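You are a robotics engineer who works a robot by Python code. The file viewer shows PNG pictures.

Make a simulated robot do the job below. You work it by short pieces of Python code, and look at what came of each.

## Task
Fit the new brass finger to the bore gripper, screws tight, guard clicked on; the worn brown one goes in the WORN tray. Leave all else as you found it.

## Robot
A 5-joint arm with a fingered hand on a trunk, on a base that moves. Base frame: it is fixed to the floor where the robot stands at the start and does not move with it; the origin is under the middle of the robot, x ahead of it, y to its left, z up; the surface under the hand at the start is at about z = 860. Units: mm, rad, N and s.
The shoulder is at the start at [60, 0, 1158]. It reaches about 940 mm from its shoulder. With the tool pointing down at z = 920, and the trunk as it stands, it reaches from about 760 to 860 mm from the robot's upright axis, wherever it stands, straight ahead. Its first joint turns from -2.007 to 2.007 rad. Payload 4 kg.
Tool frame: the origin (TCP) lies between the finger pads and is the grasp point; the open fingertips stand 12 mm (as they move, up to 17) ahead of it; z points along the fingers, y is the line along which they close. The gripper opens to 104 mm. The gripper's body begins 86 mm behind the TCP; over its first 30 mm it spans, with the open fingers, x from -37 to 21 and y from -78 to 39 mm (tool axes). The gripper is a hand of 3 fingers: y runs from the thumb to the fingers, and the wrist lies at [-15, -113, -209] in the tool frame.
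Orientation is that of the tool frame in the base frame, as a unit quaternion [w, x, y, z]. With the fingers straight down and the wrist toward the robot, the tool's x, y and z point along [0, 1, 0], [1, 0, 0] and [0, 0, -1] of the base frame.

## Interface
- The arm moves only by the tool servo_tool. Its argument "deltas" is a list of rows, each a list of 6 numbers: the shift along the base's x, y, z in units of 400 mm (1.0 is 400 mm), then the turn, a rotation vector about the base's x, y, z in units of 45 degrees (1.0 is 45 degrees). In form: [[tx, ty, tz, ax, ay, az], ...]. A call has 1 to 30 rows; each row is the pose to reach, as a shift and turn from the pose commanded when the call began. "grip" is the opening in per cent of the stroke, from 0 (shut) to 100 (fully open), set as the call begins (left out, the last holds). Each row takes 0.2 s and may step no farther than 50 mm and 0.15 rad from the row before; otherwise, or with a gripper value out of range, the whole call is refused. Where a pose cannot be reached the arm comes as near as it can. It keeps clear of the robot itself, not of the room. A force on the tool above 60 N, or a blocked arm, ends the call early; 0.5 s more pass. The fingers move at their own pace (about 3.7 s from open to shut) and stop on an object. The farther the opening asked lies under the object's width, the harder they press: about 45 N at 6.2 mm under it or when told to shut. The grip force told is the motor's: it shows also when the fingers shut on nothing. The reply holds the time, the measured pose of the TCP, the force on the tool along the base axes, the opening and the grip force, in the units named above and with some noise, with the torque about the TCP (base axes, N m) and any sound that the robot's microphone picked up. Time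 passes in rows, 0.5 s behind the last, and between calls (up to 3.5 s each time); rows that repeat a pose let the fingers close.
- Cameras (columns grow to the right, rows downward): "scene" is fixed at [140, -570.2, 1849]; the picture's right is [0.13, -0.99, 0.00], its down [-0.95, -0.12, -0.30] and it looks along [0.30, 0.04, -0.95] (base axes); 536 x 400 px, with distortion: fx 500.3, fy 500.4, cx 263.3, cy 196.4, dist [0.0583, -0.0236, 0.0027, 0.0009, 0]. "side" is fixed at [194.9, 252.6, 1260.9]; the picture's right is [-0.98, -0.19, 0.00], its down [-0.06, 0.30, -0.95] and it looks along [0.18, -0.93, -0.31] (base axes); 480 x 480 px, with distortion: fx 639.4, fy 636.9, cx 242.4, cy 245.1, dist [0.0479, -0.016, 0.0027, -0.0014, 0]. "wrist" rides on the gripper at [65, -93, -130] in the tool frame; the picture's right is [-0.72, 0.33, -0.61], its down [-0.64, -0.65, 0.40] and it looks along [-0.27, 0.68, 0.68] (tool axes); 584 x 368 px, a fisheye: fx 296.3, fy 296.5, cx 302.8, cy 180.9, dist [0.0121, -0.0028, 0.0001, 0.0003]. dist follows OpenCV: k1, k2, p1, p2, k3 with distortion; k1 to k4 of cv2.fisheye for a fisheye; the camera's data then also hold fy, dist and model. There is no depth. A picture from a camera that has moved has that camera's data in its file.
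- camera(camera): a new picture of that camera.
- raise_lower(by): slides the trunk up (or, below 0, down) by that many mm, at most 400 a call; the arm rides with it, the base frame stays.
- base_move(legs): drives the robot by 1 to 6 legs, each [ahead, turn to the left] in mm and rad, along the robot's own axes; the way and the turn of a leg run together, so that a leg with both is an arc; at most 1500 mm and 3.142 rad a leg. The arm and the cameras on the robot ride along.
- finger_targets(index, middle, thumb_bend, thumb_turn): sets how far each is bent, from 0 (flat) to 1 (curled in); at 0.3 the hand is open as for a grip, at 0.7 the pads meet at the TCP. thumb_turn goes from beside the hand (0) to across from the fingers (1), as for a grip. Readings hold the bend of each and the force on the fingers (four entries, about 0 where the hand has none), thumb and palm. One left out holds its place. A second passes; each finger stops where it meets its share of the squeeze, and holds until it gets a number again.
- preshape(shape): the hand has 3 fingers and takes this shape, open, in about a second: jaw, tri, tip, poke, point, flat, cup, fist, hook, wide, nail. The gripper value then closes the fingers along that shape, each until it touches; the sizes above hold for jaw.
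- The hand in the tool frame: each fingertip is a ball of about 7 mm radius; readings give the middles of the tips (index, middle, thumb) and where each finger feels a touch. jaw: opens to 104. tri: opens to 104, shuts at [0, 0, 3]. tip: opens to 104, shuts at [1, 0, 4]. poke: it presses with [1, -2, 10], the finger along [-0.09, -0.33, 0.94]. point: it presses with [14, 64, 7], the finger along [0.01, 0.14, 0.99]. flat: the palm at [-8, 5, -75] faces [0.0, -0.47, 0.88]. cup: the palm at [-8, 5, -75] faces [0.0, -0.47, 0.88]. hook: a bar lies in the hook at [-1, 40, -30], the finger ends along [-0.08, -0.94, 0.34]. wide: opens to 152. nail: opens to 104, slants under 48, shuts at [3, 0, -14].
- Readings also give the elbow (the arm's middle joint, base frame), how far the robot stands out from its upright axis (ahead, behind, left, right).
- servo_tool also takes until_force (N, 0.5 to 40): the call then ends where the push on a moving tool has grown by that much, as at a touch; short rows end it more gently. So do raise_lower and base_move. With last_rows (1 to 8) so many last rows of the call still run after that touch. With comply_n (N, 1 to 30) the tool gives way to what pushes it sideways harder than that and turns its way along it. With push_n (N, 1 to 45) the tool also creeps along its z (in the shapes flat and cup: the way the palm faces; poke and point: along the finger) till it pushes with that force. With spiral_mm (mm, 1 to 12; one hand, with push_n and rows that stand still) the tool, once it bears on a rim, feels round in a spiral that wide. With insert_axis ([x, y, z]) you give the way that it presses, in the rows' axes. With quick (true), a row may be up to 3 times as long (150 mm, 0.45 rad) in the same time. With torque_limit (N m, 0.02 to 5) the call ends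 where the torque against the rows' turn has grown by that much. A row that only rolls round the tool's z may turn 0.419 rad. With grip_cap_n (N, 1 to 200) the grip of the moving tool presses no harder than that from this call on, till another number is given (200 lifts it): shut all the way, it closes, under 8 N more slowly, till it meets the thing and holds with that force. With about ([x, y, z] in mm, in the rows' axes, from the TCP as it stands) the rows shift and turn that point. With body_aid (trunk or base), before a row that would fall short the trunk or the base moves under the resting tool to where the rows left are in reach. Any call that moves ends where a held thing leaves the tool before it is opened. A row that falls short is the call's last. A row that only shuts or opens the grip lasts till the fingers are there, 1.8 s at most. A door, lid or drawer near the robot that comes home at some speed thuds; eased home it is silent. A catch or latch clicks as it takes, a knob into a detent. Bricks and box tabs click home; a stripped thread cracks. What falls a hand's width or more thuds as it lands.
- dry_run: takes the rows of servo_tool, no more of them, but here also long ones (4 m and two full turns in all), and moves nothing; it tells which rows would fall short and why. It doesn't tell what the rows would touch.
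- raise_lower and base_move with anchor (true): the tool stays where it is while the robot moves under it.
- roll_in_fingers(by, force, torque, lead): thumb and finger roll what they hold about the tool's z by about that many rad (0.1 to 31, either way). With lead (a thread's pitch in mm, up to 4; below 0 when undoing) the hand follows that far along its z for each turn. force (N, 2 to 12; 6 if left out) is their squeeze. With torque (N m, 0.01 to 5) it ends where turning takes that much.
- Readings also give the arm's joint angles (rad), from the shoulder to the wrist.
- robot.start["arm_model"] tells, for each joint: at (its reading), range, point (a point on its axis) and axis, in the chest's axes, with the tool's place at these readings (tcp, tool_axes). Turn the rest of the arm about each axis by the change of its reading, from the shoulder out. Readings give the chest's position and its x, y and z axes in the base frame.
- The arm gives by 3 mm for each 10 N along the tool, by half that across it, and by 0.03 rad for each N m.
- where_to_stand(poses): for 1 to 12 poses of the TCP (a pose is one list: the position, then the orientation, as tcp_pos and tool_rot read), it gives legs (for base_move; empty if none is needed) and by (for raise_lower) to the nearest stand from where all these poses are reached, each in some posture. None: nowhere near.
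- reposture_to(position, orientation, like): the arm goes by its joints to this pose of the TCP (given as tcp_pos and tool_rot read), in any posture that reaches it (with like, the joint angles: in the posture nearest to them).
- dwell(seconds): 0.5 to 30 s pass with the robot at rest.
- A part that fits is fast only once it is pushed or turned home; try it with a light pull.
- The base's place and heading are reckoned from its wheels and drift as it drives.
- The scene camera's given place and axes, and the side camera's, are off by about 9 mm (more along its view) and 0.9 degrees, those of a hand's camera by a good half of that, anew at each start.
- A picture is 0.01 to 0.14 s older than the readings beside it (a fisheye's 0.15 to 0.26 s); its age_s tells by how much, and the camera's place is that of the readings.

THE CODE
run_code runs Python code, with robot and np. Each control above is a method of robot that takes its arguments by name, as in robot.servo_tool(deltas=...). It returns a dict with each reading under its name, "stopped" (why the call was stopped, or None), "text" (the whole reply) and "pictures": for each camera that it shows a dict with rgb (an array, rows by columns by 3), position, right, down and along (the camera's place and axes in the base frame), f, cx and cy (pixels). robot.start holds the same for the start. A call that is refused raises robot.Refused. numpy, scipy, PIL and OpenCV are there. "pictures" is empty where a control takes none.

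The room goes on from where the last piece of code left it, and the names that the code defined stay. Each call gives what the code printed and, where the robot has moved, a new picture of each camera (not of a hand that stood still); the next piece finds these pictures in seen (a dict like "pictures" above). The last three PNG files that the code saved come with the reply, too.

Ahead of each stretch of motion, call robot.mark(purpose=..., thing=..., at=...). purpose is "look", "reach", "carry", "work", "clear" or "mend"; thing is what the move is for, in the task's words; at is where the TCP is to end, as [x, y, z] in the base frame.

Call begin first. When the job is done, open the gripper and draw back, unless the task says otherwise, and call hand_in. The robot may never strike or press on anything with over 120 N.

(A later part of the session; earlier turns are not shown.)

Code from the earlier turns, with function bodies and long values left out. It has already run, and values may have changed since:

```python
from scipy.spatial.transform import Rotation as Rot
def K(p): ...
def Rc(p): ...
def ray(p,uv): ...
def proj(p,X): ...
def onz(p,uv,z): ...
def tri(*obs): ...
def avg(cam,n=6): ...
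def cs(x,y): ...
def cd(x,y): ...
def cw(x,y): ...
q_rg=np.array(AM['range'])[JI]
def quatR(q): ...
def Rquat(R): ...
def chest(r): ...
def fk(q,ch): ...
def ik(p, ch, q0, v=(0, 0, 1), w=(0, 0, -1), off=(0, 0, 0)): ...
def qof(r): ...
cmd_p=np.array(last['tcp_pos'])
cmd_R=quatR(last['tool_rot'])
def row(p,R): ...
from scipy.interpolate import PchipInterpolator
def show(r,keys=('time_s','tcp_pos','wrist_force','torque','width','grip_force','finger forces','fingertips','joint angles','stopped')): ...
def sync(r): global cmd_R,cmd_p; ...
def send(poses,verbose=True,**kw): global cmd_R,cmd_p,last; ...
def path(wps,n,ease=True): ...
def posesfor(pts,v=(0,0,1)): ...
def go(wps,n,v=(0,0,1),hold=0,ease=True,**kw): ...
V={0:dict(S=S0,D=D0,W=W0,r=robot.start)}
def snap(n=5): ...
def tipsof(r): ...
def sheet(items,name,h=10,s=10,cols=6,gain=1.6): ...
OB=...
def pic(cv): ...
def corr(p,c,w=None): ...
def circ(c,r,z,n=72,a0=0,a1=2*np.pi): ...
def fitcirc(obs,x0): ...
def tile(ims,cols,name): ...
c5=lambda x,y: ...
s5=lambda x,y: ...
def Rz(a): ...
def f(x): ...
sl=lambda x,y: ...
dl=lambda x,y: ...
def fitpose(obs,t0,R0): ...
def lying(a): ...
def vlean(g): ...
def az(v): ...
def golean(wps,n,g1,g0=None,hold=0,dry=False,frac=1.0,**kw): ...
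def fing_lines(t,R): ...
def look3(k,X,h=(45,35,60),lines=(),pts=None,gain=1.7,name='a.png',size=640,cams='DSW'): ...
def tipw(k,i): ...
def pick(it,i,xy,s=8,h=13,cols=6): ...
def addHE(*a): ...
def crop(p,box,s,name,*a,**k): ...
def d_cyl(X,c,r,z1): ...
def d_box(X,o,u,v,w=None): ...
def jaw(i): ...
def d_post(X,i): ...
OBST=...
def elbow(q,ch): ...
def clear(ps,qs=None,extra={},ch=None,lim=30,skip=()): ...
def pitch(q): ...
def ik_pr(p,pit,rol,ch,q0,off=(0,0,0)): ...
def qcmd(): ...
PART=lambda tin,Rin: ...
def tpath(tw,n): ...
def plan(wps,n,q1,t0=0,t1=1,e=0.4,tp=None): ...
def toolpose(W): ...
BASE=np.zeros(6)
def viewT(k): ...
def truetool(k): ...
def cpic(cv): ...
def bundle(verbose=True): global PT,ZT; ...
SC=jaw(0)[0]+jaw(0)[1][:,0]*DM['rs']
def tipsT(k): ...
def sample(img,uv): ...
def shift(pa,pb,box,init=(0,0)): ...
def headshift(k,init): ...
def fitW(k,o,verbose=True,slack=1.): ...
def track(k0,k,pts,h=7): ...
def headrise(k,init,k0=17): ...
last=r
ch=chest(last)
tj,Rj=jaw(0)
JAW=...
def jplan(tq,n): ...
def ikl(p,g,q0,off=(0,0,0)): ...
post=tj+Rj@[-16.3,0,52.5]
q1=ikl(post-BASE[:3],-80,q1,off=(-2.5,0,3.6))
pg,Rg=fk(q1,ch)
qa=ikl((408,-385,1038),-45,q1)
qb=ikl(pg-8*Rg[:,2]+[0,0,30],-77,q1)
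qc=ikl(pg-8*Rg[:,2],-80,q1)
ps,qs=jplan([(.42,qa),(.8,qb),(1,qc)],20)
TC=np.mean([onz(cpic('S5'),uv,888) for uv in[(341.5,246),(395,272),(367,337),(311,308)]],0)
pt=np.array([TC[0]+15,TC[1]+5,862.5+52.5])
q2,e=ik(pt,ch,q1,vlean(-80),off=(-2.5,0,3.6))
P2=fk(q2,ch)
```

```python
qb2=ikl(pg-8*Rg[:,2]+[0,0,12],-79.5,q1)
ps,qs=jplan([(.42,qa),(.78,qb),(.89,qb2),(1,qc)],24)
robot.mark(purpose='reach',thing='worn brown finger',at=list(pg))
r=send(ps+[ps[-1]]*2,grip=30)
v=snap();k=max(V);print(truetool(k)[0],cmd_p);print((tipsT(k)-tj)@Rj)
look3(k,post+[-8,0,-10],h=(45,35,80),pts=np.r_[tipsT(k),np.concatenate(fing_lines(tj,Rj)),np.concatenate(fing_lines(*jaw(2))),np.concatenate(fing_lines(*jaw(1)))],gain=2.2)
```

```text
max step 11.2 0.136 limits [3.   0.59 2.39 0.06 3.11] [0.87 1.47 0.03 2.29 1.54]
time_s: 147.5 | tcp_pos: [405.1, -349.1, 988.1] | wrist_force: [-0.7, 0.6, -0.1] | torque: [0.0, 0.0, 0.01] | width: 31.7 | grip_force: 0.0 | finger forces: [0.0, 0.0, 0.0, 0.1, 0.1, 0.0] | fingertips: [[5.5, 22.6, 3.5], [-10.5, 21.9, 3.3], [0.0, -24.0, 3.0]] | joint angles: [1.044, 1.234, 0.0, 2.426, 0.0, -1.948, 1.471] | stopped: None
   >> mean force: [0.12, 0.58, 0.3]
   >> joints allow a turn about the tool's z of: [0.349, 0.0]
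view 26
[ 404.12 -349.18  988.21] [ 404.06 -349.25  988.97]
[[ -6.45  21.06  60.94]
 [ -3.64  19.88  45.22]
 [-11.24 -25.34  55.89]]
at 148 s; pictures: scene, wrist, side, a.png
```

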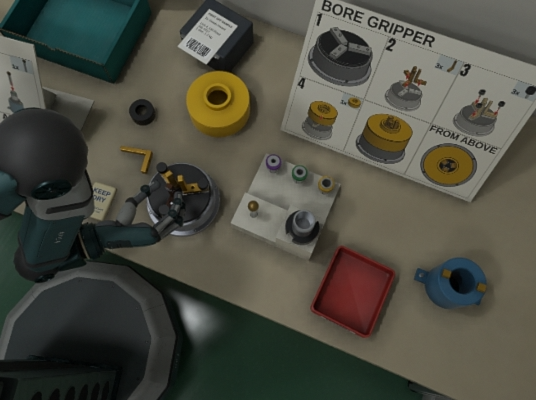

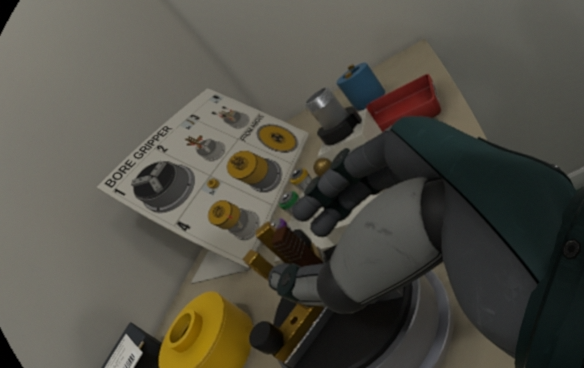

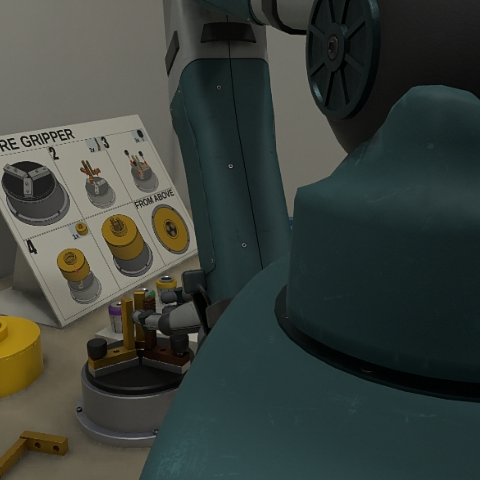

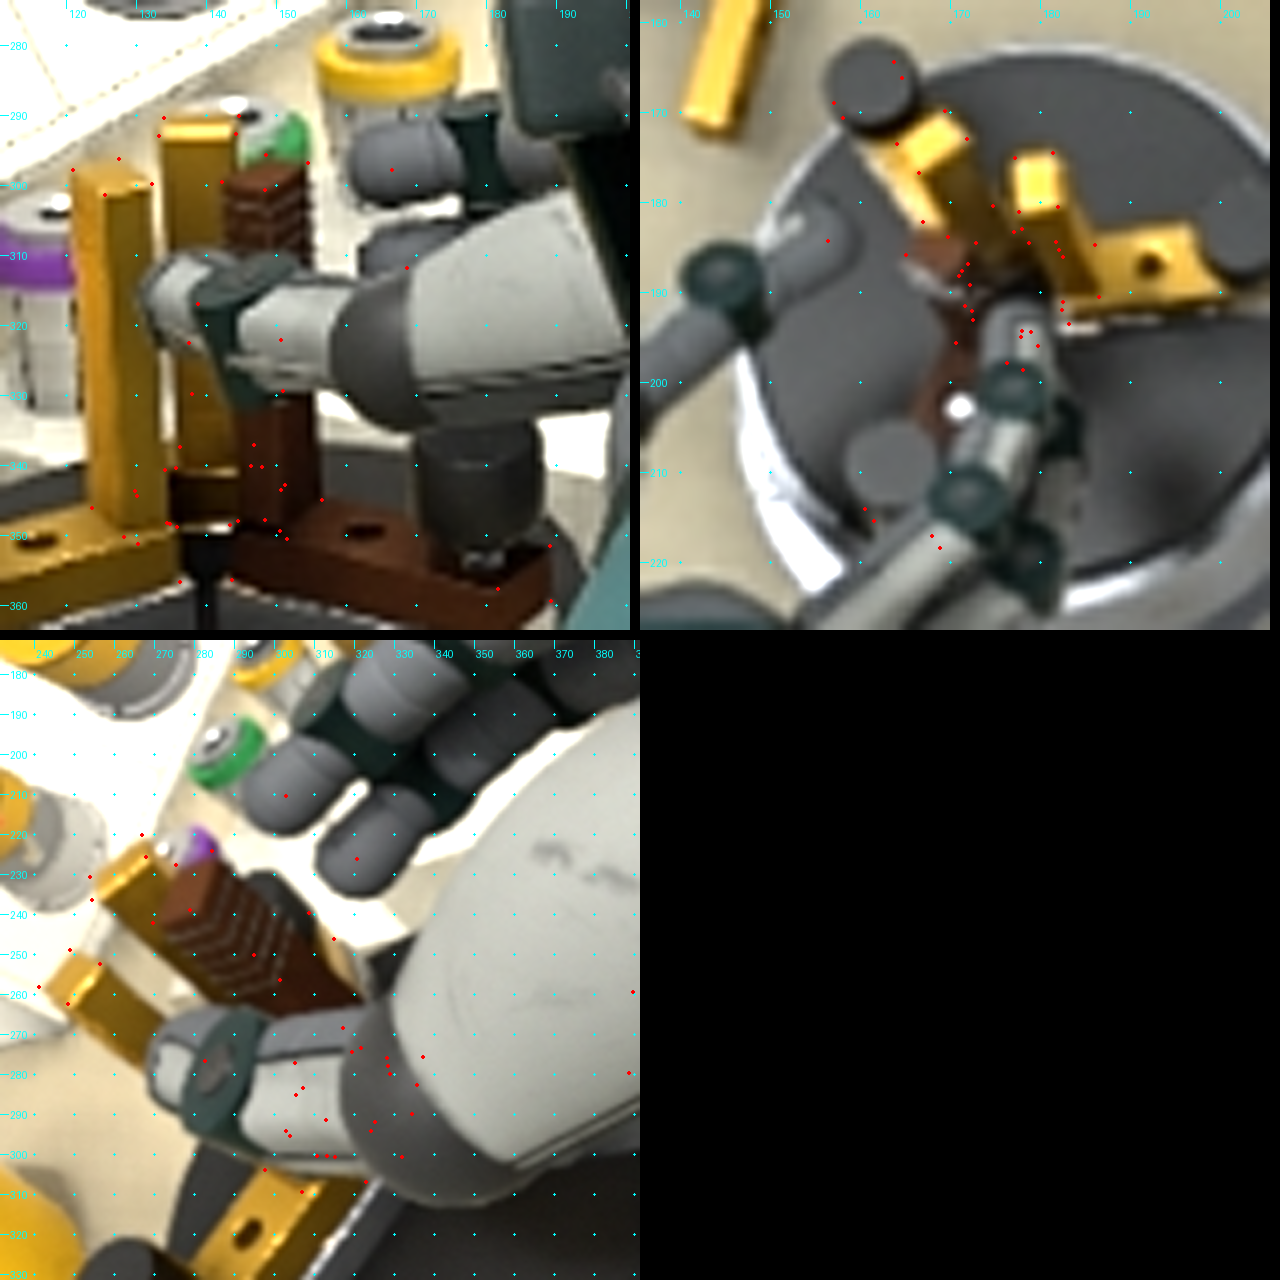

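```python
def Wpx(x,y,k,X,hh=80,ox=0,oy=640,size=640,cam='W'):
    p=cpic(cam+str(k));u,w=proj(p,X).round().astype(int);H_,W_=p['rgb'].shape[:2]
    u=int(np.clip(u,hh,W_-hh));w=int(np.clip(w,hh,H_-hh));s=size//(2*hh)
    return (u-hh+(x-ox)/s-.5,w-hh+(y-oy)/s-.5)
Xc=post+[-8,0,-10]
for n,xy in dict(f1=(124,869),f2=(73,980),dh2=(250,1235),green=(215,742)).items(): OB[n]['W26']=Wpx(*xy,26,Xc)
fitW(26,[(PT[n],o['W26']) for n,o in OB.items() if 'W26' in o])
p,R=truetool(26)
cl=(p+np.array([[5.8,11.7,3.7],[-10.8,11.7,3.6],[0,-12.7,2.8]])@R.T-tj)@Rj;print(cl)
dr=-15.7-(cl[:,0].max()+cl[:,0].min())/2; dt=0.5-(cl[:2,1].mean()+cl[2,1])/2; dz=52.5-cl[:2,2].mean();print(dr,dt,dz)
r=golean([cmd_p+Rj@[dr,dt,dz]],3,-80,hold=1,grip=20)
v=snap(3);k=max(V);fitW(k,track(26,k,[PT['dh2'],PT['cardBL'],PT['cardTR'],PT['cardBR'],PT['f1']],h=5));print((tipsT(k)-tj)@Rj)
look3(k,post+[-8,0,-10],h=(45,25,60),pts=np.r_[tipsT(k)],gain=2.2)
```

```text
DW 26 [ 0.58 -0.23  0.88  4.28 -0.13  1.48] res [-0.2  0.1  0.1 -0.4  0.   0.1 -0.   0.1]
[[ -8.79  10.39  62.1 ]
 [ -5.86   9.83  45.77]
 [-10.14 -14.1   56.79]]
-7.69862387250695 2.4965101227034534 -1.4313373027005696
time_s: 148.7 | tcp_pos: [410.2, -352.9, 988.4] | wrist_force: [-0.3, 0.3, 1.1] | torque: [0.01, 0.03, 0.04] | width: 21.8 | grip_force: 0.0 | finger forces: [0.0, 0.1, 0.0, 0.1, 0.0, 0.0] | fingertips: [[5.8, 16.9, 3.4], [-11.0, 16.5, 4.6], [1.1, -17.6, 2.8]] | joint angles: [1.038, 1.225, 0.0, 2.41, 0.0, -1.923, 1.471] | stopped: None
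   >> joints allow a turn about the tool's z of: [0.349, 0.0]
view 27
DW 27 [-1.22 -0.72  1.78  3.08 -9.22  0.23] res [-0.1  0.3 -1.  -0.6 -0.   0.8  0.3 -0.   0.3 -0.3]
[[-13.94  18.82  60.94]
 [-12.44  17.97  44.18]
 [-16.92 -15.64  56.93]]
at 149 s; pictures: scene, wrist, side, a.png
```

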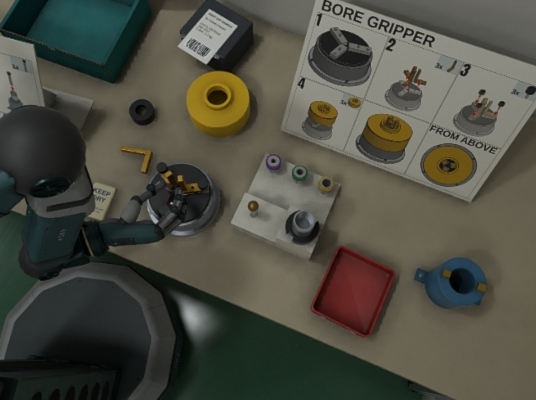

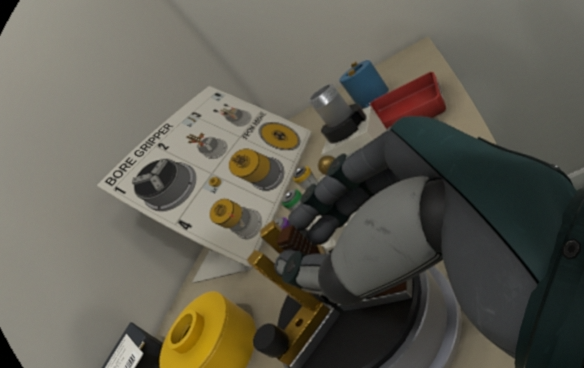

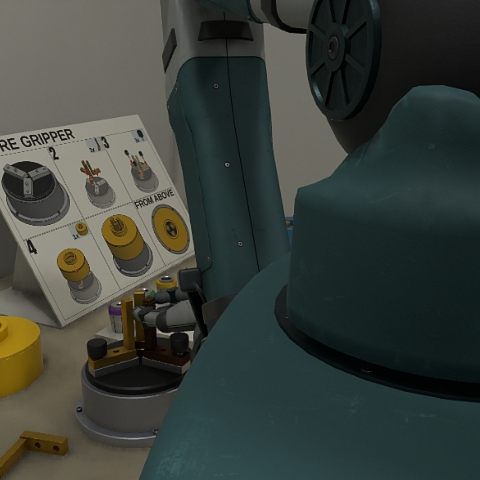

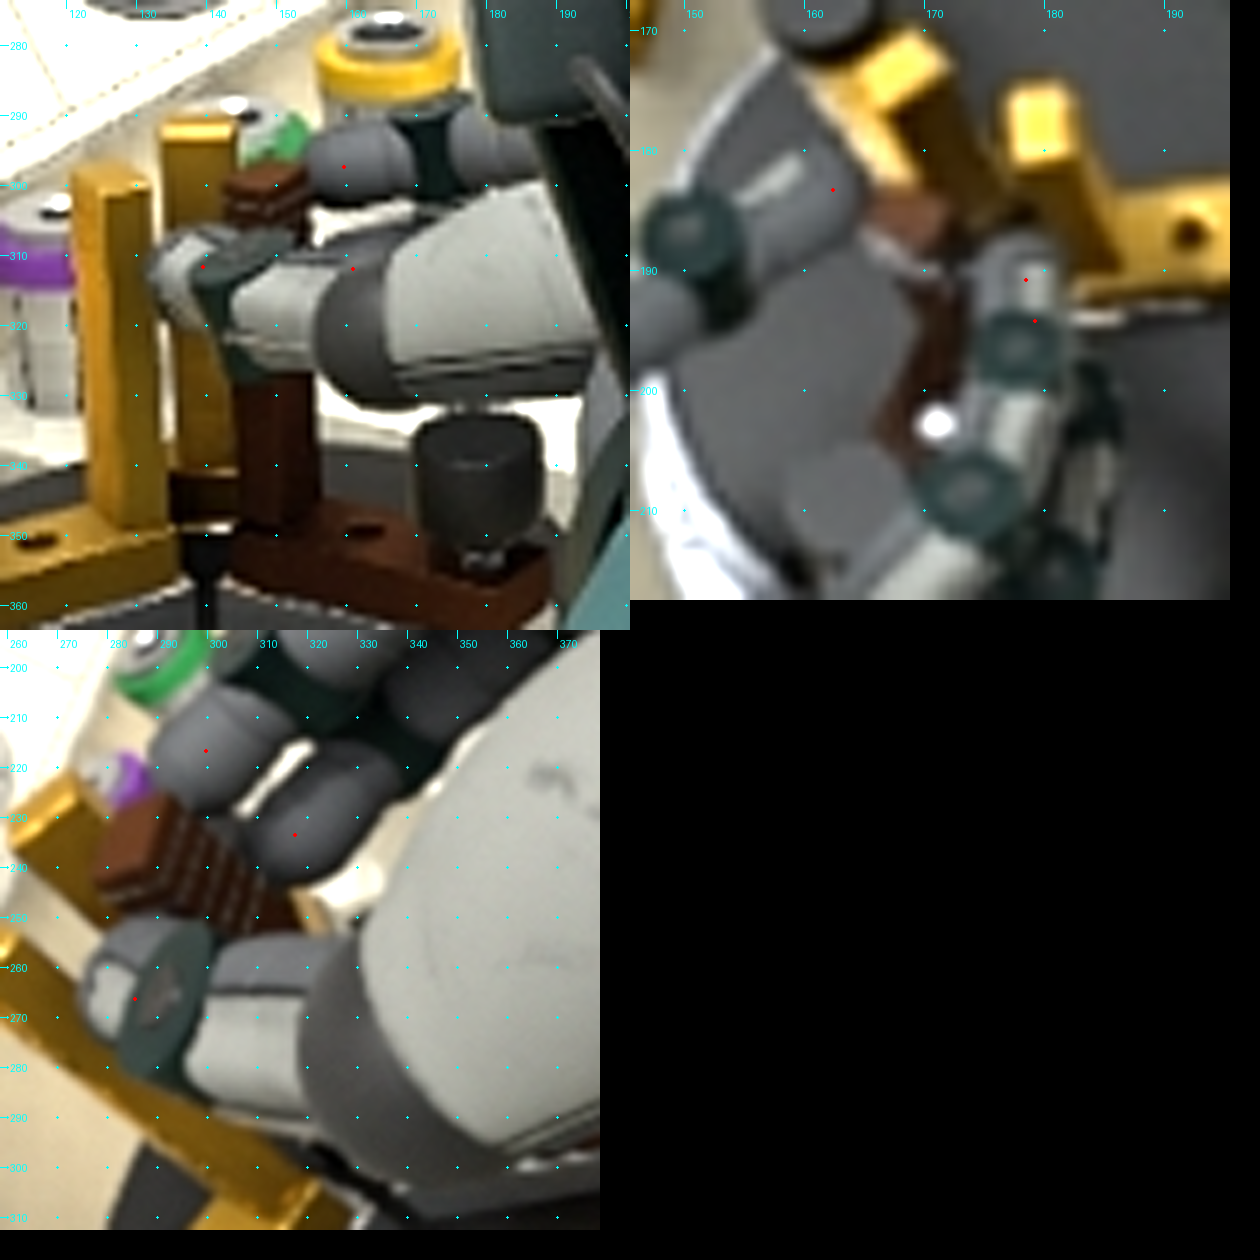

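```python
r=golean([cmd_p+Rj@[-0.9,-0.5,0]],1,-80,hold=4,grip=0,grip_cap_n=11)
v=snap(3);k=max(V);print((tipsT(k)-tj)@Rj)
F=r['finger forces']
if min(F[0],F[1])>1 and F[4]>5:
    robot.mark(purpose='carry',thing='worn brown finger',at=list(P2[0]))
    r=golean([cmd_p+[0,0,20]],6,-80,hold=1)
    v=snap();k=max(V)
look3(k,post+[-8,0,-10],h=(50,30,60),gain=2.2)
```

```text
time_s: 150.2 | tcp_pos: [411.6, -353.8, 987.4] | wrist_force: [-0.5, -0.8, -0.2] | torque: [0.01, 0.01, -0.01] | width: 5.3 | grip_force: 11.3 | finger forces: [6.6, 5.1, 0.1, 0.0, 11.1, 0.0] | fingertips: [[5.8, 10.5, 4.4], [-10.2, 10.0, 4.5], [0.2, -12.1, 2.9]] | joint angles: [1.035, 1.225, 0.0, 2.407, 0.0, -1.92, 1.471] | stopped: None
   >> mean force: [-0.25, -0.22, 0.4]
   >> touch: [[6.2, 5.6, 4.0], [-10.5, 6.3, 4.6], [1.2, -7.6, 4.2]]
   >> joints allow a turn about the tool's z of: [0.349, 0.0]
view 28
[[-18.57  10.33  60.57]
 [-16.01   9.37  44.8 ]
 [-18.92 -12.44  55.51]]
time_s: 151.9 | tcp_pos: [412.0, -352.5, 1008.3] | wrist_force: [0.8, -0.1, -1.2] | torque: [-0.03, -0.03, 0.01] | width: 5.2 | grip_force: 11.5 | finger forces: [6.8, 4.3, 0.1, 0.0, 11.2, 0.0] | fingertips: [[5.8, 10.5, 4.4], [-10.8, 10.7, 3.9], [0.2, -12.1, 2.9]] | joint angles: [1.035, 1.155, 0.0, 2.459, 0.0, -1.904, 1.473] | stopped: None
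   >> touch: [[6.8, 5.2, 3.5], [-12.4, 6.1, 4.4], [0.2, -6.7, 4.2]]
   >> joints allow a turn about the tool's z of: [0.349, 0.0]
view 29
at 152 s; pictures: scene, wrist, side, a.png
```

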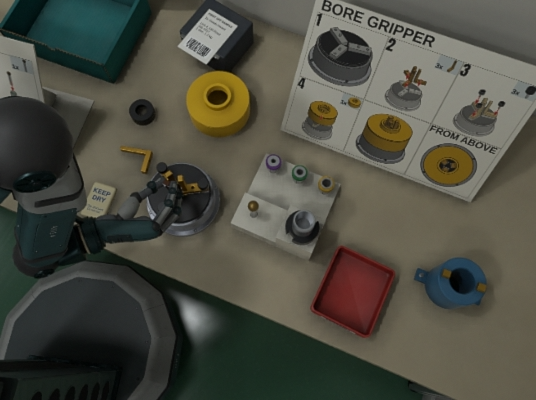

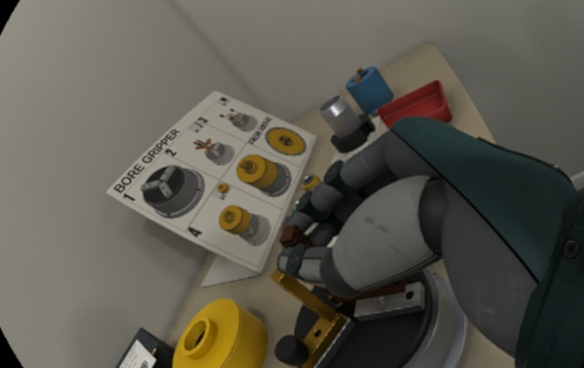

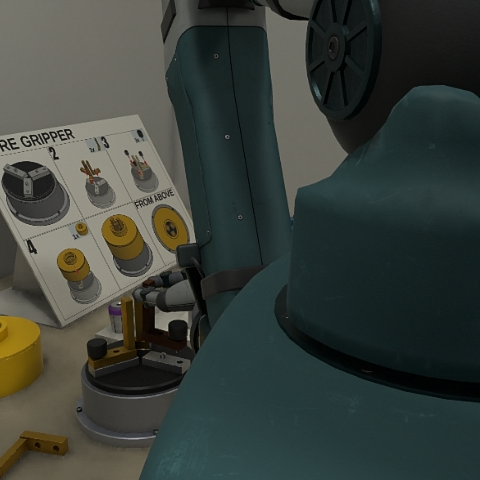

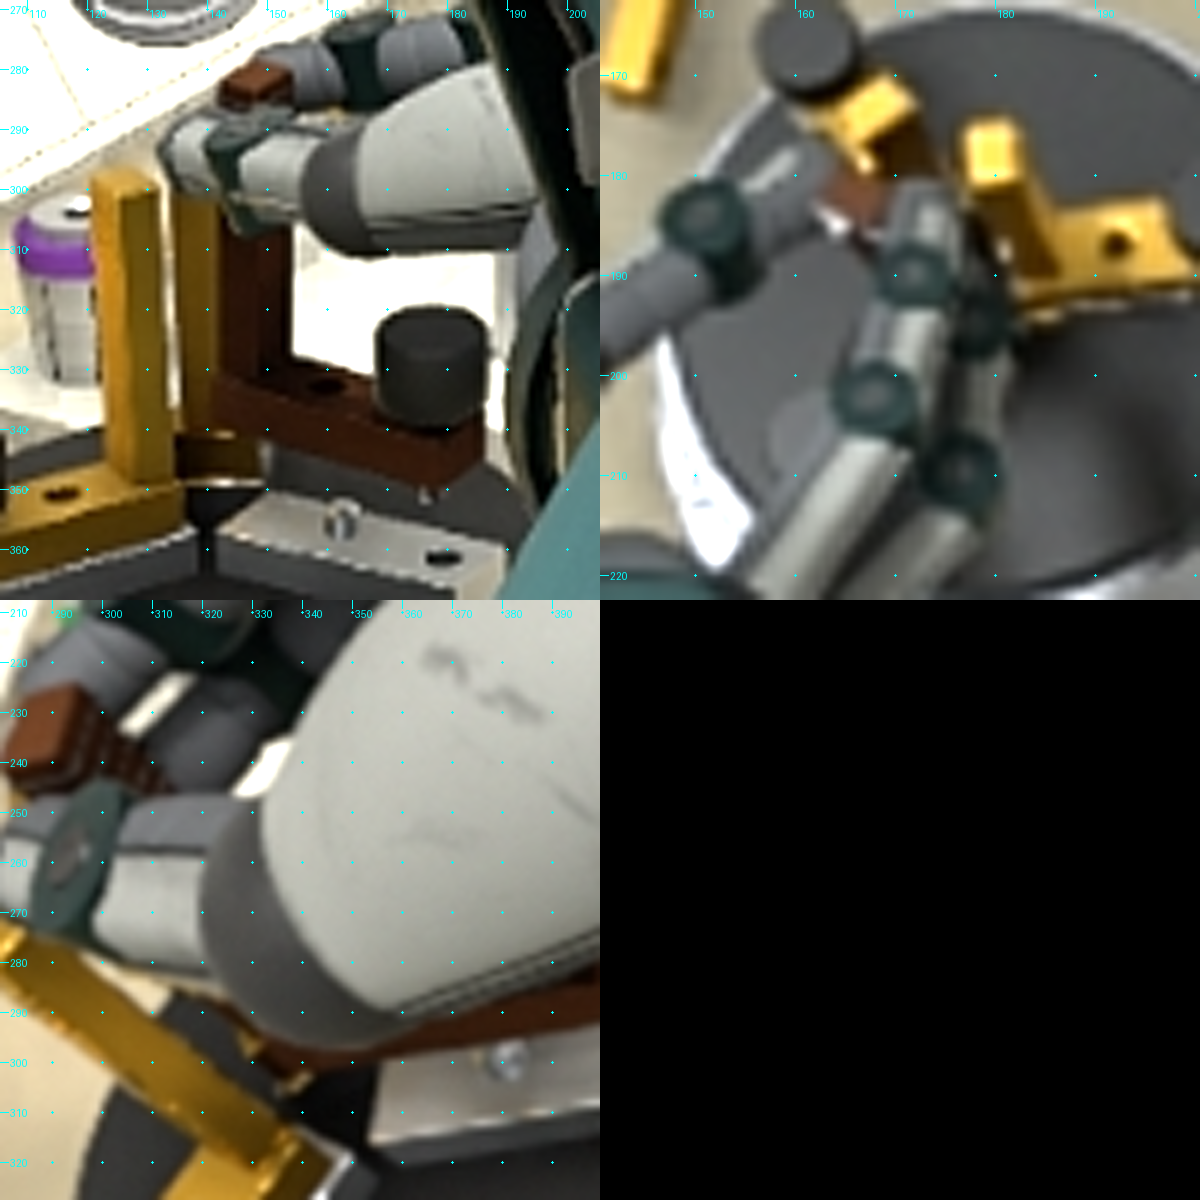

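```python
del OBST['scr0'];post0=OBST.pop('post0')
p28,R28=truetool(28);RinW=R28.T@Rj;tinW=R28.T@(tj-p28)
pt=np.array([TC[0]+10,TC[1]-8,929.]);q2=ikl(pt,-80,q2)
ps,qs=plan([(.17,(392,-362,1009)),(.33,(358,-420,1006)),(.55,(305,-560,995)),(.75,(295,-685,972)),(.87,(pt[0],pt[1]+3,952)),(1,pt)],22,q2)
clear(ps,qs,{**JAW,**PART(tinW,RinW),'ttip':((0,-12,3),8),'itip':((6,11,4),8),'mtip':((-11,11,4),8)},lim=40)
print(robot.dry_run(deltas=[row(*x) for x in ps])['text'])
r=send(ps+[ps[-1]])
v=snap();k=max(V);p,R=truetool(k)
look3(k,p+[0,0,-25],h=(50,50,100),gain=2.2,pts=np.concatenate(fing_lines(p+R@tinW,R@RinW)),cams='SW')
```

```text
max step 33.6 0.043
{'table': (9.0, 'heel', 21), 'body': (23.8, 'heel', 5), 'post1': (8.3, 'mtip', 0), 'post2': (7.0, 'ttip', 0), 'holder': (16.0, 'heel', 12), 'tray': (-9.0, 'toe', 20)}
every row is in reach
fingertips at the last pose, as now bent (base frame): [[293.0, -733.0, 934.0], [290.0, -732.0, 918.0], [307.0, -716.0, 929.0]]
time_s: 156.8 | tcp_pos: [298.5, -722.9, 929.5] | wrist_force: [0.3, -0.2, -0.5] | torque: [0.02, 0.0, 0.01] | width: 5.4 | grip_force: 10.9 | finger forces: [7.8, 4.3, 0.1, 0.0, 12.0, 0.0] | fingertips: [[5.3, 8.9, 3.9], [-11.2, 9.8, 3.6], [0.7, -11.7, 4.0]] | joint angles: [1.433, 1.433, 0.0, 1.353, 0.0, -1.079, 1.47] | stopped: None
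   >> touch: [[5.8, 5.0, 4.8], [-12.0, 4.2, 4.1], [0.3, -6.7, 3.8]]
   >> joints allow a turn about the tool's z of: [0.349, 0.0]
view 30
at 157 s; pictures: scene, wrist, side, a.png
```

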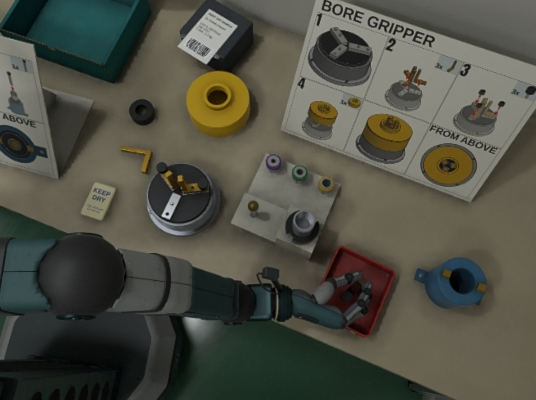

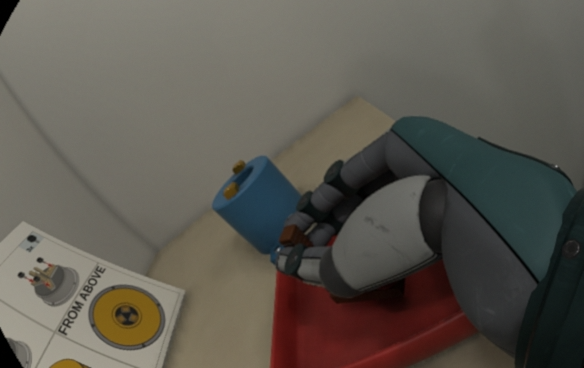

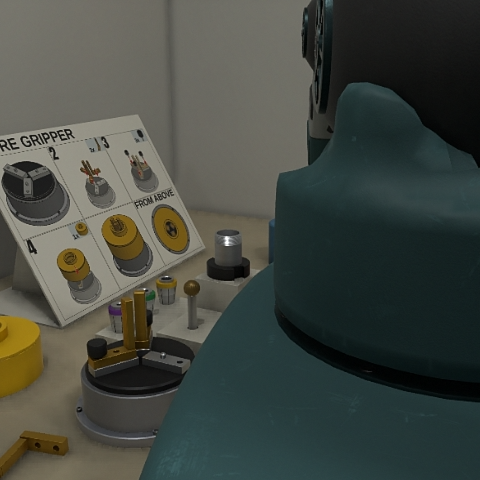

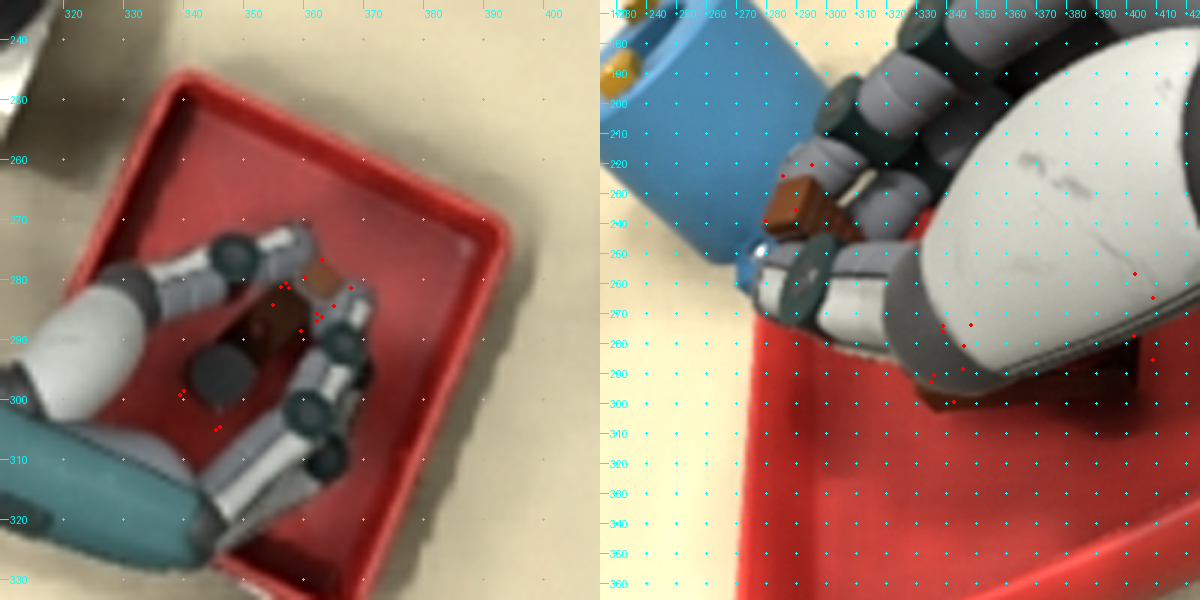

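```python
r=golean([cmd_p+[0,0,-14]],7,-76.5,frac=.5,until_force=2.5)
v=snap(3);k=max(V);p,R=truetool(k);print(p)
look3(k,p+[0,0,-25],h=(50,50,100),gain=2.6,cams='SW')
```

```text
time_s: 158.6 | tcp_pos: [297.0, -720.8, 919.4] | wrist_force: [-0.3, -0.4, -1.4] | torque: [-0.03, -0.01, 0.01] | width: 5.4 | grip_force: 11.2 | finger forces: [7.7, 4.4, 0.1, 0.1, 12.0, 0.1] | fingertips: [[5.3, 8.9, 3.9], [-9.3, 9.7, 3.3], [0.7, -11.7, 4.0]] | joint angles: [1.435, 1.422, 0.0, 1.358, 0.0, -1.021, 1.431] | stopped: stopped in row 7: the force on the tool changed by as much as was asked; the commanded pose now lies on the row's line, as far along as the tool got
   >> touch: [[5.8, 5.4, 5.3], [-10.7, 5.6, 3.5], [1.2, -7.0, 4.1]]
   >> joints allow a turn about the tool's z of: [0.349, 0.0]
   >> stopped in row 7: the force on the tool changed by as much as was asked; the commanded pose now lies on the row's line, as far along as the tool got
view 31
[ 296.75 -723.16  919.6 ]
at 159 s; pictures: scene, wrist, side, a.png
```

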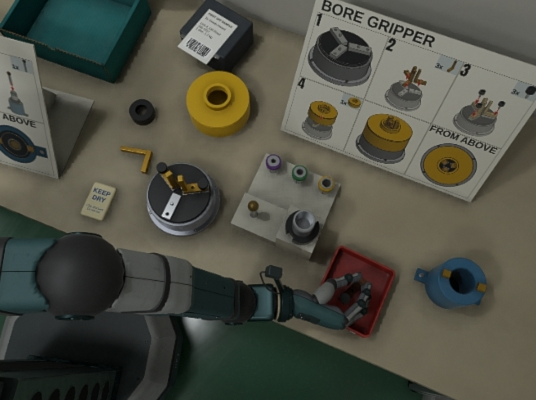

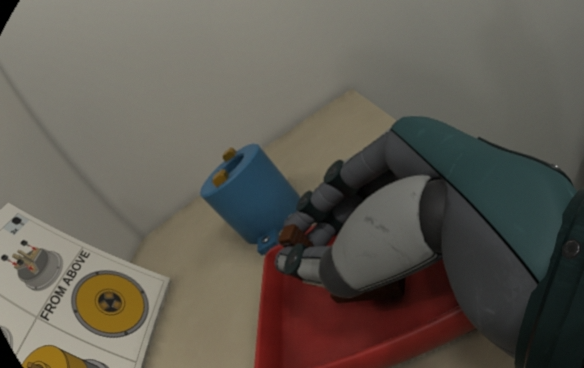

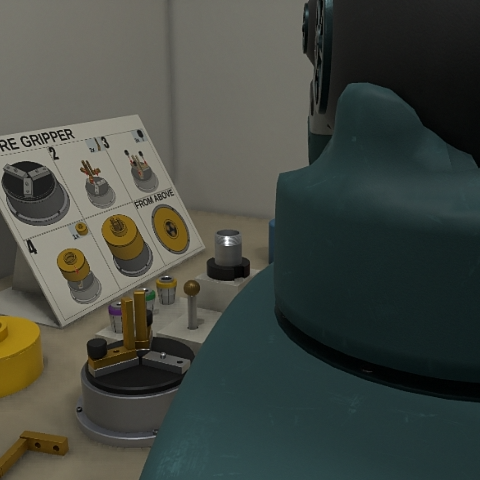

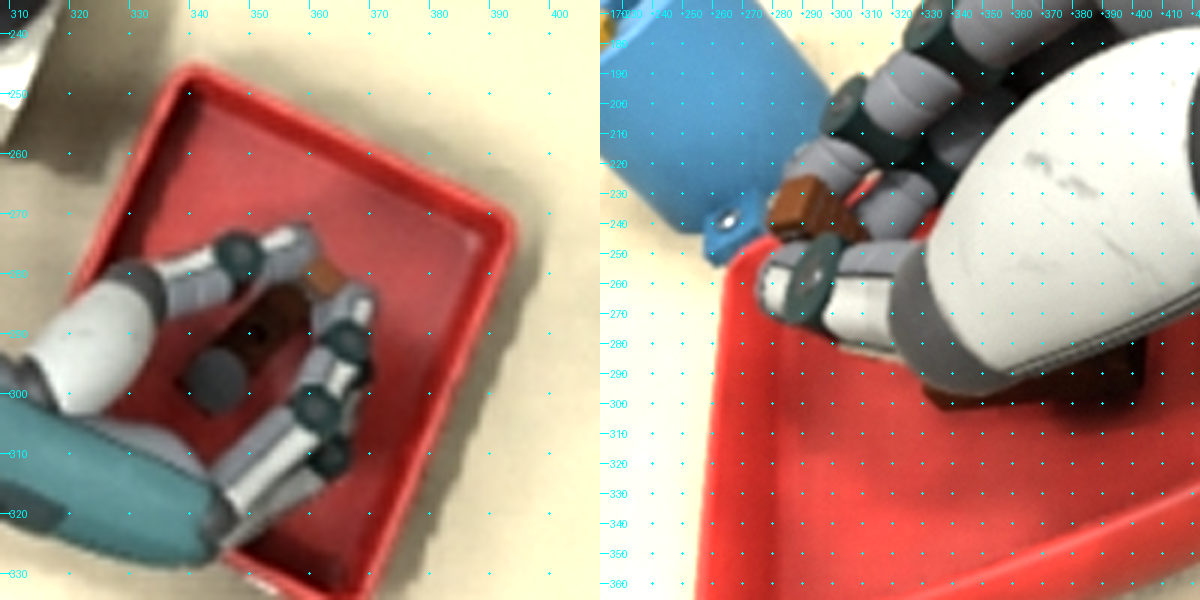

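```python
cmd_p=fk(qof(last),chest(last))[0]*0+truetool(31)[0]*.5+cmd_p*.5
robot.mark(purpose='clear',thing='worn brown finger',at=[296,-715,965])
r=send([(cmd_p+[0,0,-0.6],cmd_R)]*3,grip=24)
r=send([(cmd_p+[0,0,z],cmd_R) for z in(8,24,40)])
v=snap(3);k=max(V);p,R=truetool(k);print(p)
look3(k,p+[0,0,-60],h=(50,50,100),gain=2.6,cams='SW')
tile([crop(pic('S30'),(112,135,162,185),12,'/tmp/t.png',1.5,grid=10),crop(pic('D30'),(0,420,75,480),8,'/tmp/t.png',1.5,grid=10),crop(pic('W16'),(45,205,145,285),6,'/tmp/t.png',1.5,grid=10),crop(pic('W22'),(5,135,110,215),6,'/tmp/t.png',1.5,grid=10)],2,'b.png')
tile([crop(pic('S30'),(155,188,189,222),18,'/tmp/t.png',1.1,grid=10),crop(pic('D30'),(140,335,192,380),12,'/tmp/t.png',1.8,grid=10),crop(pic('W29'),(350,270,430,330),8,'/tmp/t.png',2,grid=10)],2,'c.png')
```

```text
time_s: 160.2 | tcp_pos: [296.0, -723.1, 919.2] | wrist_force: [0.0, -0.4, 0.0] | torque: [-0.02, 0.02, 0.0] | width: 23.6 | grip_force: 0.1 | finger forces: [0.0, 0.0, 0.1, 0.0, 0.1, 0.1] | fingertips: [[6.0, 19.7, 4.2], [-11.7, 19.5, 4.1], [0.1, -21.0, 2.5]] | joint angles: [1.435, 1.426, 0.0, 1.354, 0.0, -1.019, 1.431] | stopped: None
   >> mean force: [-0.03, -0.25, -0.06]
   >> joints allow a turn about the tool's z of: [0.349, 0.0]
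time_s: 161.3 | tcp_pos: [296.8, -723.2, 959.2] | wrist_force: [0.2, 0.2, -0.3] | torque: [-0.02, 0.04, -0.03] | width: 23.6 | grip_force: 0.1 | finger forces: [0.0, 0.0, 0.0, 0.1, 0.0, 0.1] | fingertips: [[6.0, 19.7, 4.2], [-11.7, 19.5, 4.1], [0.1, -21.0, 2.5]] | joint angles: [1.435, 1.312, 0.0, 1.457, 0.0, -1.007, 1.431] | stopped: None
   >> joints allow a turn about the tool's z of: [0.349, 0.0]
view 32
[ 297.34 -724.19  959.97]
at 161 s; pictures: scene, wrist, side, a.png, b.png, c.png
```

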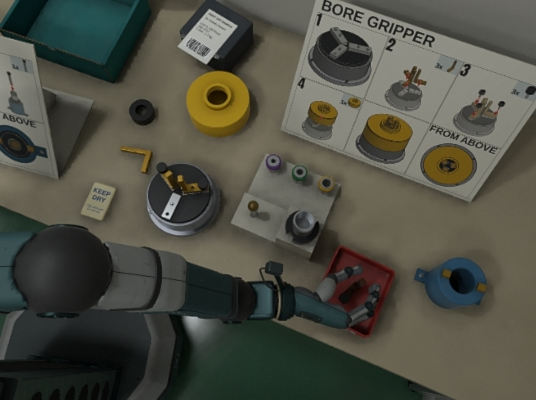

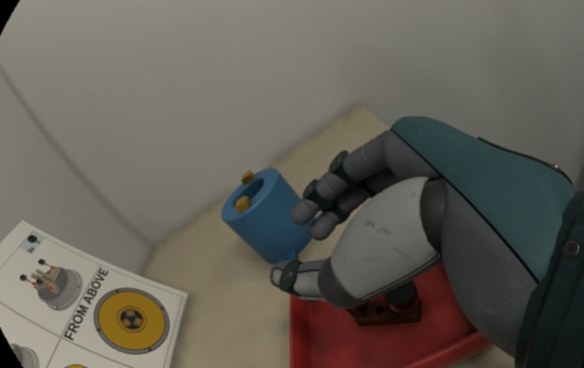

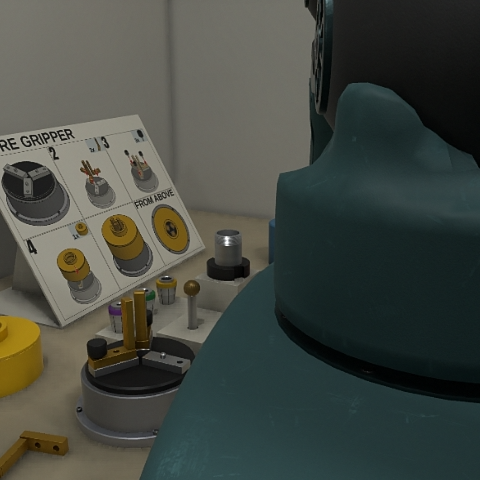

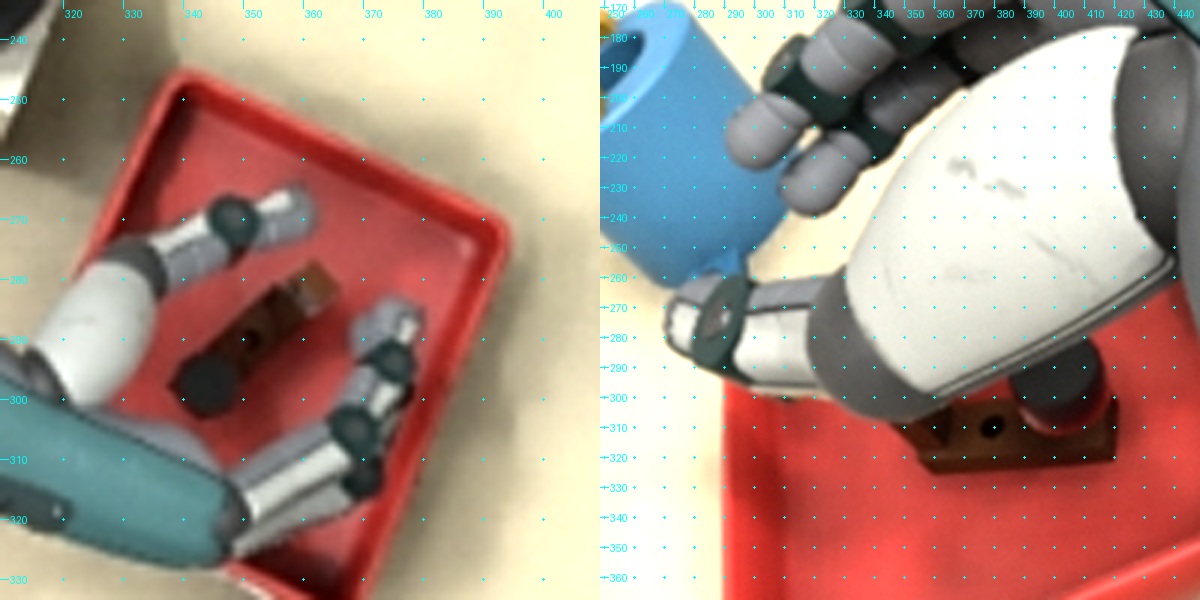

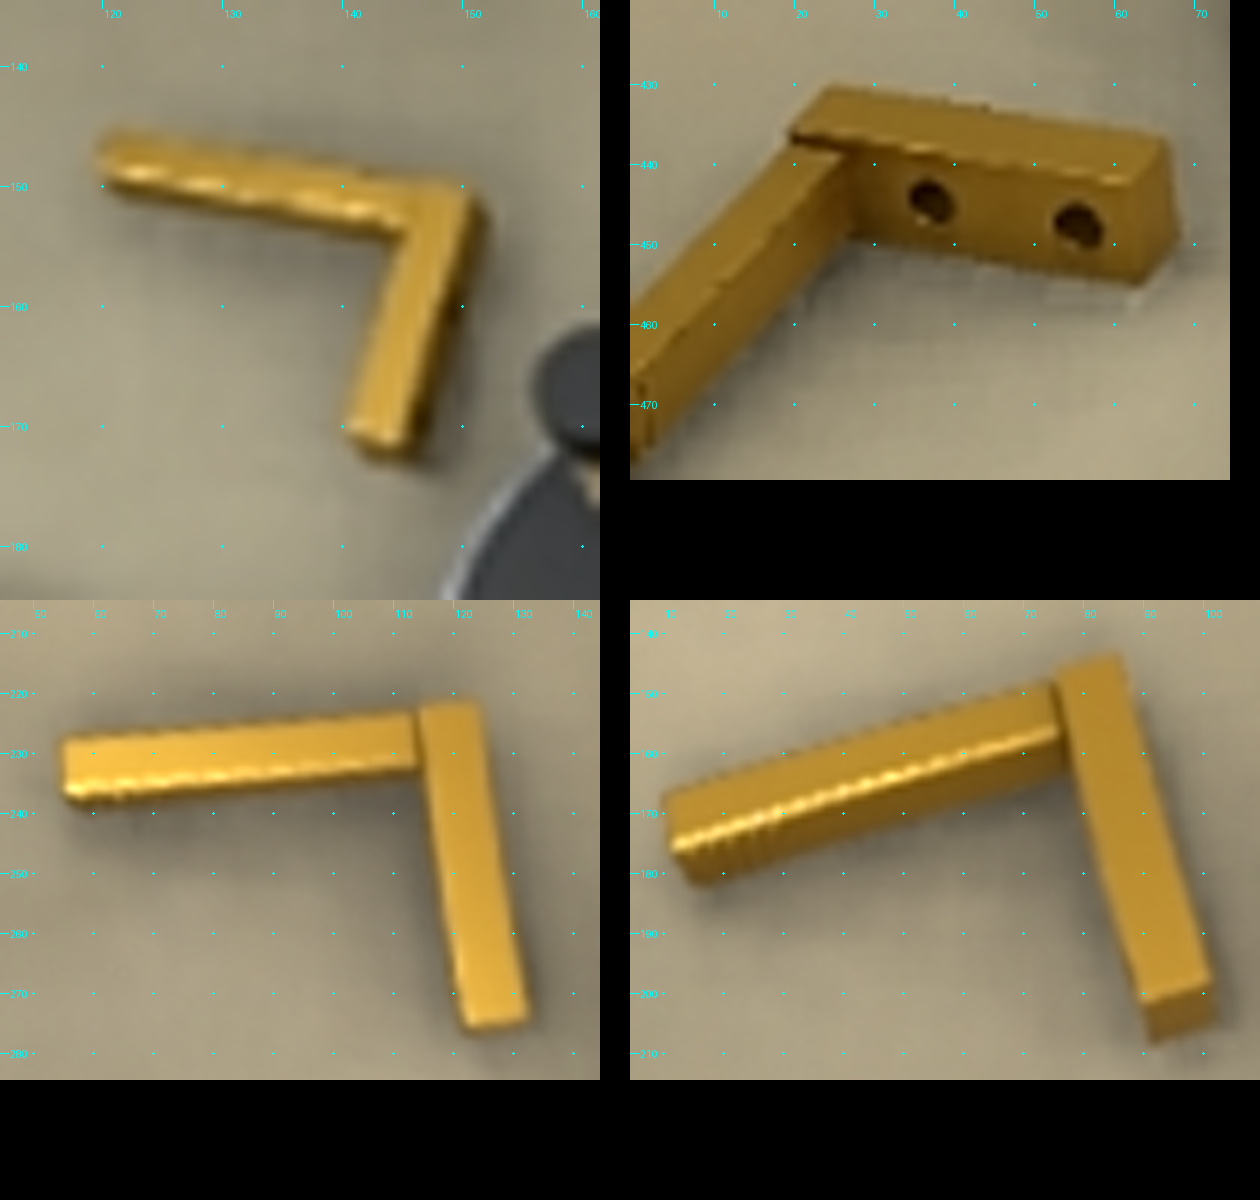

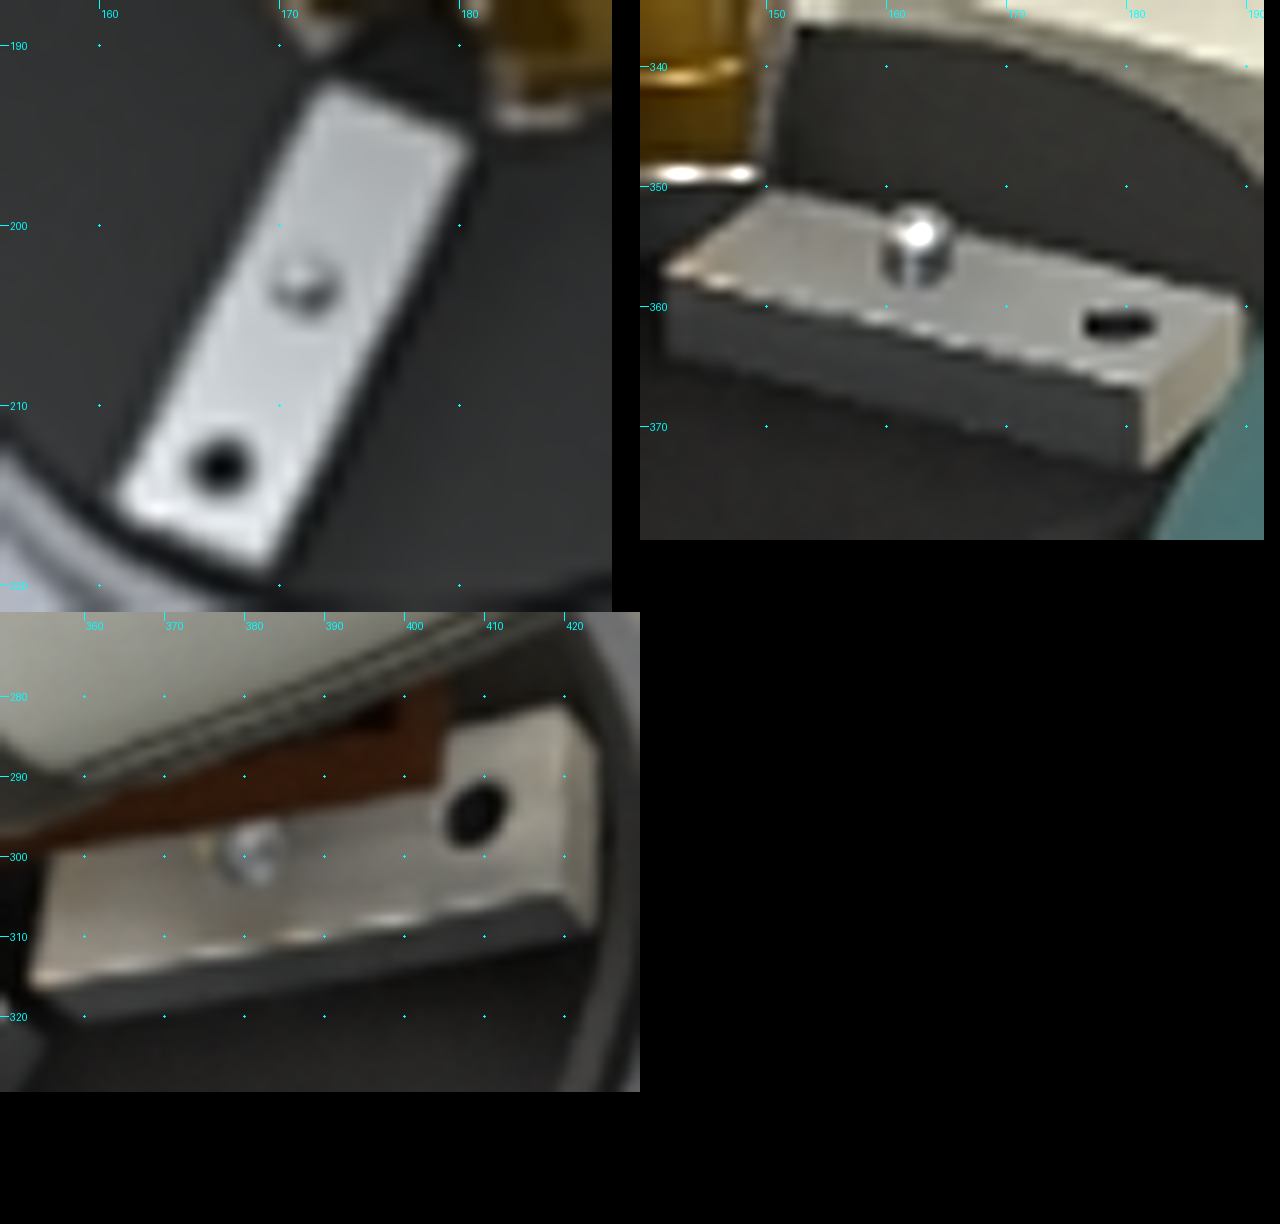

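```python
a_=lambda x,y:(112+x/12-.5,135+y/12-.5);b_=lambda x,y:((x-630)/8-.5,420+y/8-.5);c_=lambda x,y:(45+x/6-.5,205+(y-600)/6-.5);d_=lambda x,y:(5+(x-630)/6-.5,135+(y-600)/6-.5)
tL,RL,e=fitpose([('D30',b_(932,202),'0,0,hf'),('D30',b_(1079,226),'rs,0,hf'),('D30',b_(830,84),'r0,wf,0'),('D30',b_(1168,138),'r1,wf,0'),('D30',b_(1143,287),'r1,-wf,hf'),('D30',b_(786,132),'r0,wf,hf'),
('W16',c_(481,699),'r0,wf,0'),('W16',c_(531,1022),'r1,wf,0'),('W16',c_(465,1030),'r1,wf,hf'),('W16',c_(61,738),'p0,wp,H'),('W16',c_(62,793),'p1,wp,H'),
('W22',d_(1119,651),'r0,wf,0'),('W22',d_(1216,981),'r1,wf,0'),('W22',d_(1150,1046),'r1,-wf,hf'),('W22',d_(660,796),'p0,wp,H'),('W22',d_(697,888),'p1,-wp,H'),
('S30',a_(473,186),'r0,wf,0'),('S30',a_(342,436),'r1,wf,hf'),('S30',a_(103,130),'p0,wp,H')],[505,-268,868],lying(np.pi))
print(tL,RL,az(RL[:,0]),e)
ch=chest(last)
ctr=tL+RL@[-15.7,0,21.5];ctr[2]=870.6
for g in(28,32,36,40):
    qn=ikl(ctr-BASE[:3],g,np.array([.6,1,2,-.8,-.8]),off=(0.3,-.7,3.3));Pn=fk(qn,ch);print(g,qn,az(Pn[1][:,1]));clear([Pn],[qn],lim=60)
print('dowel',tri((cpic('D30'),(140+(917-640)/12-.5,335+250/12-.5)),(cpic('S30'),(155+303/18-.5,188+283/18-.5))),'thread',tri((cpic('D30'),(140+(1120-640)/12-.5,335+325/12-.5)),(cpic('S30'),(155+222/18-.5,188+467/18-.5))),tj,SC)
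```

```text
[ 504.48 -270.89  868.89] [[-1.    0.    0.07]
 [ 0.07  0.04  1.  ]
 [-0.    1.   -0.04]] 175.72554955887225 [ 0.3  0.   0.3  0.1  0.  -0.1  0.2  0.1 -0.   0.1  0.2 -0.5 -0.6  0.6 -0.4 -0.4  0.4 -0.3  0.1  0.8  0.5  0.2 -0.3 -0.  -1.1 -0.4 -0.1 -0.   0.5 -0.4 -0.5
 -0.  -0.1  0.2  0.2 -0.3  0.6 -0.1]
28 [ 0.57  0.97  2.29 -0.9  -0.72] -1.020288071158295
{'table': (1.4, 'itip', 0), 'ring': (18.4, 'ipip', 0), 'cardL': (45.6, 'cam', 0)}
32 [ 0.57  0.99  2.3  -0.97 -0.8 ] 2.5708953115909314
{'table': (1.4, 'itip', 0), 'ring': (19.5, 'ipip', 0), 'cardL': (48.5, 'cam', 0)}
36 [ 0.56  1.01  2.31 -1.05 -0.88] 5.767588817544319
{'table': (1.4, 'itip', 0), 'body': (59.6, 'ttip', 0), 'ring': (21.1, 'ipip', 0), 'cardL': (50.8, 'cam', 0)}
40 [ 0.56  1.05  2.31 -1.13 -0.95] 8.597294504890693
{'table': (1.4, 'itip', 0), 'body': (59.3, 'ttip', 0), 'ring': (22.9, 'ipip', 0), 'cardL': (52.7, 'cam', 0)}
dowel (array([ 398.91, -349.5 ,  934.12]), [0.1, 0.1]) thread (array([ 378.4 , -344.15,  931.36]), [0.0, 0.0]) [ 398.68 -349.75  931.94] [ 378.61 -344.41  931.94]
at 161 s; pictures: none, as the robot has not moved
```

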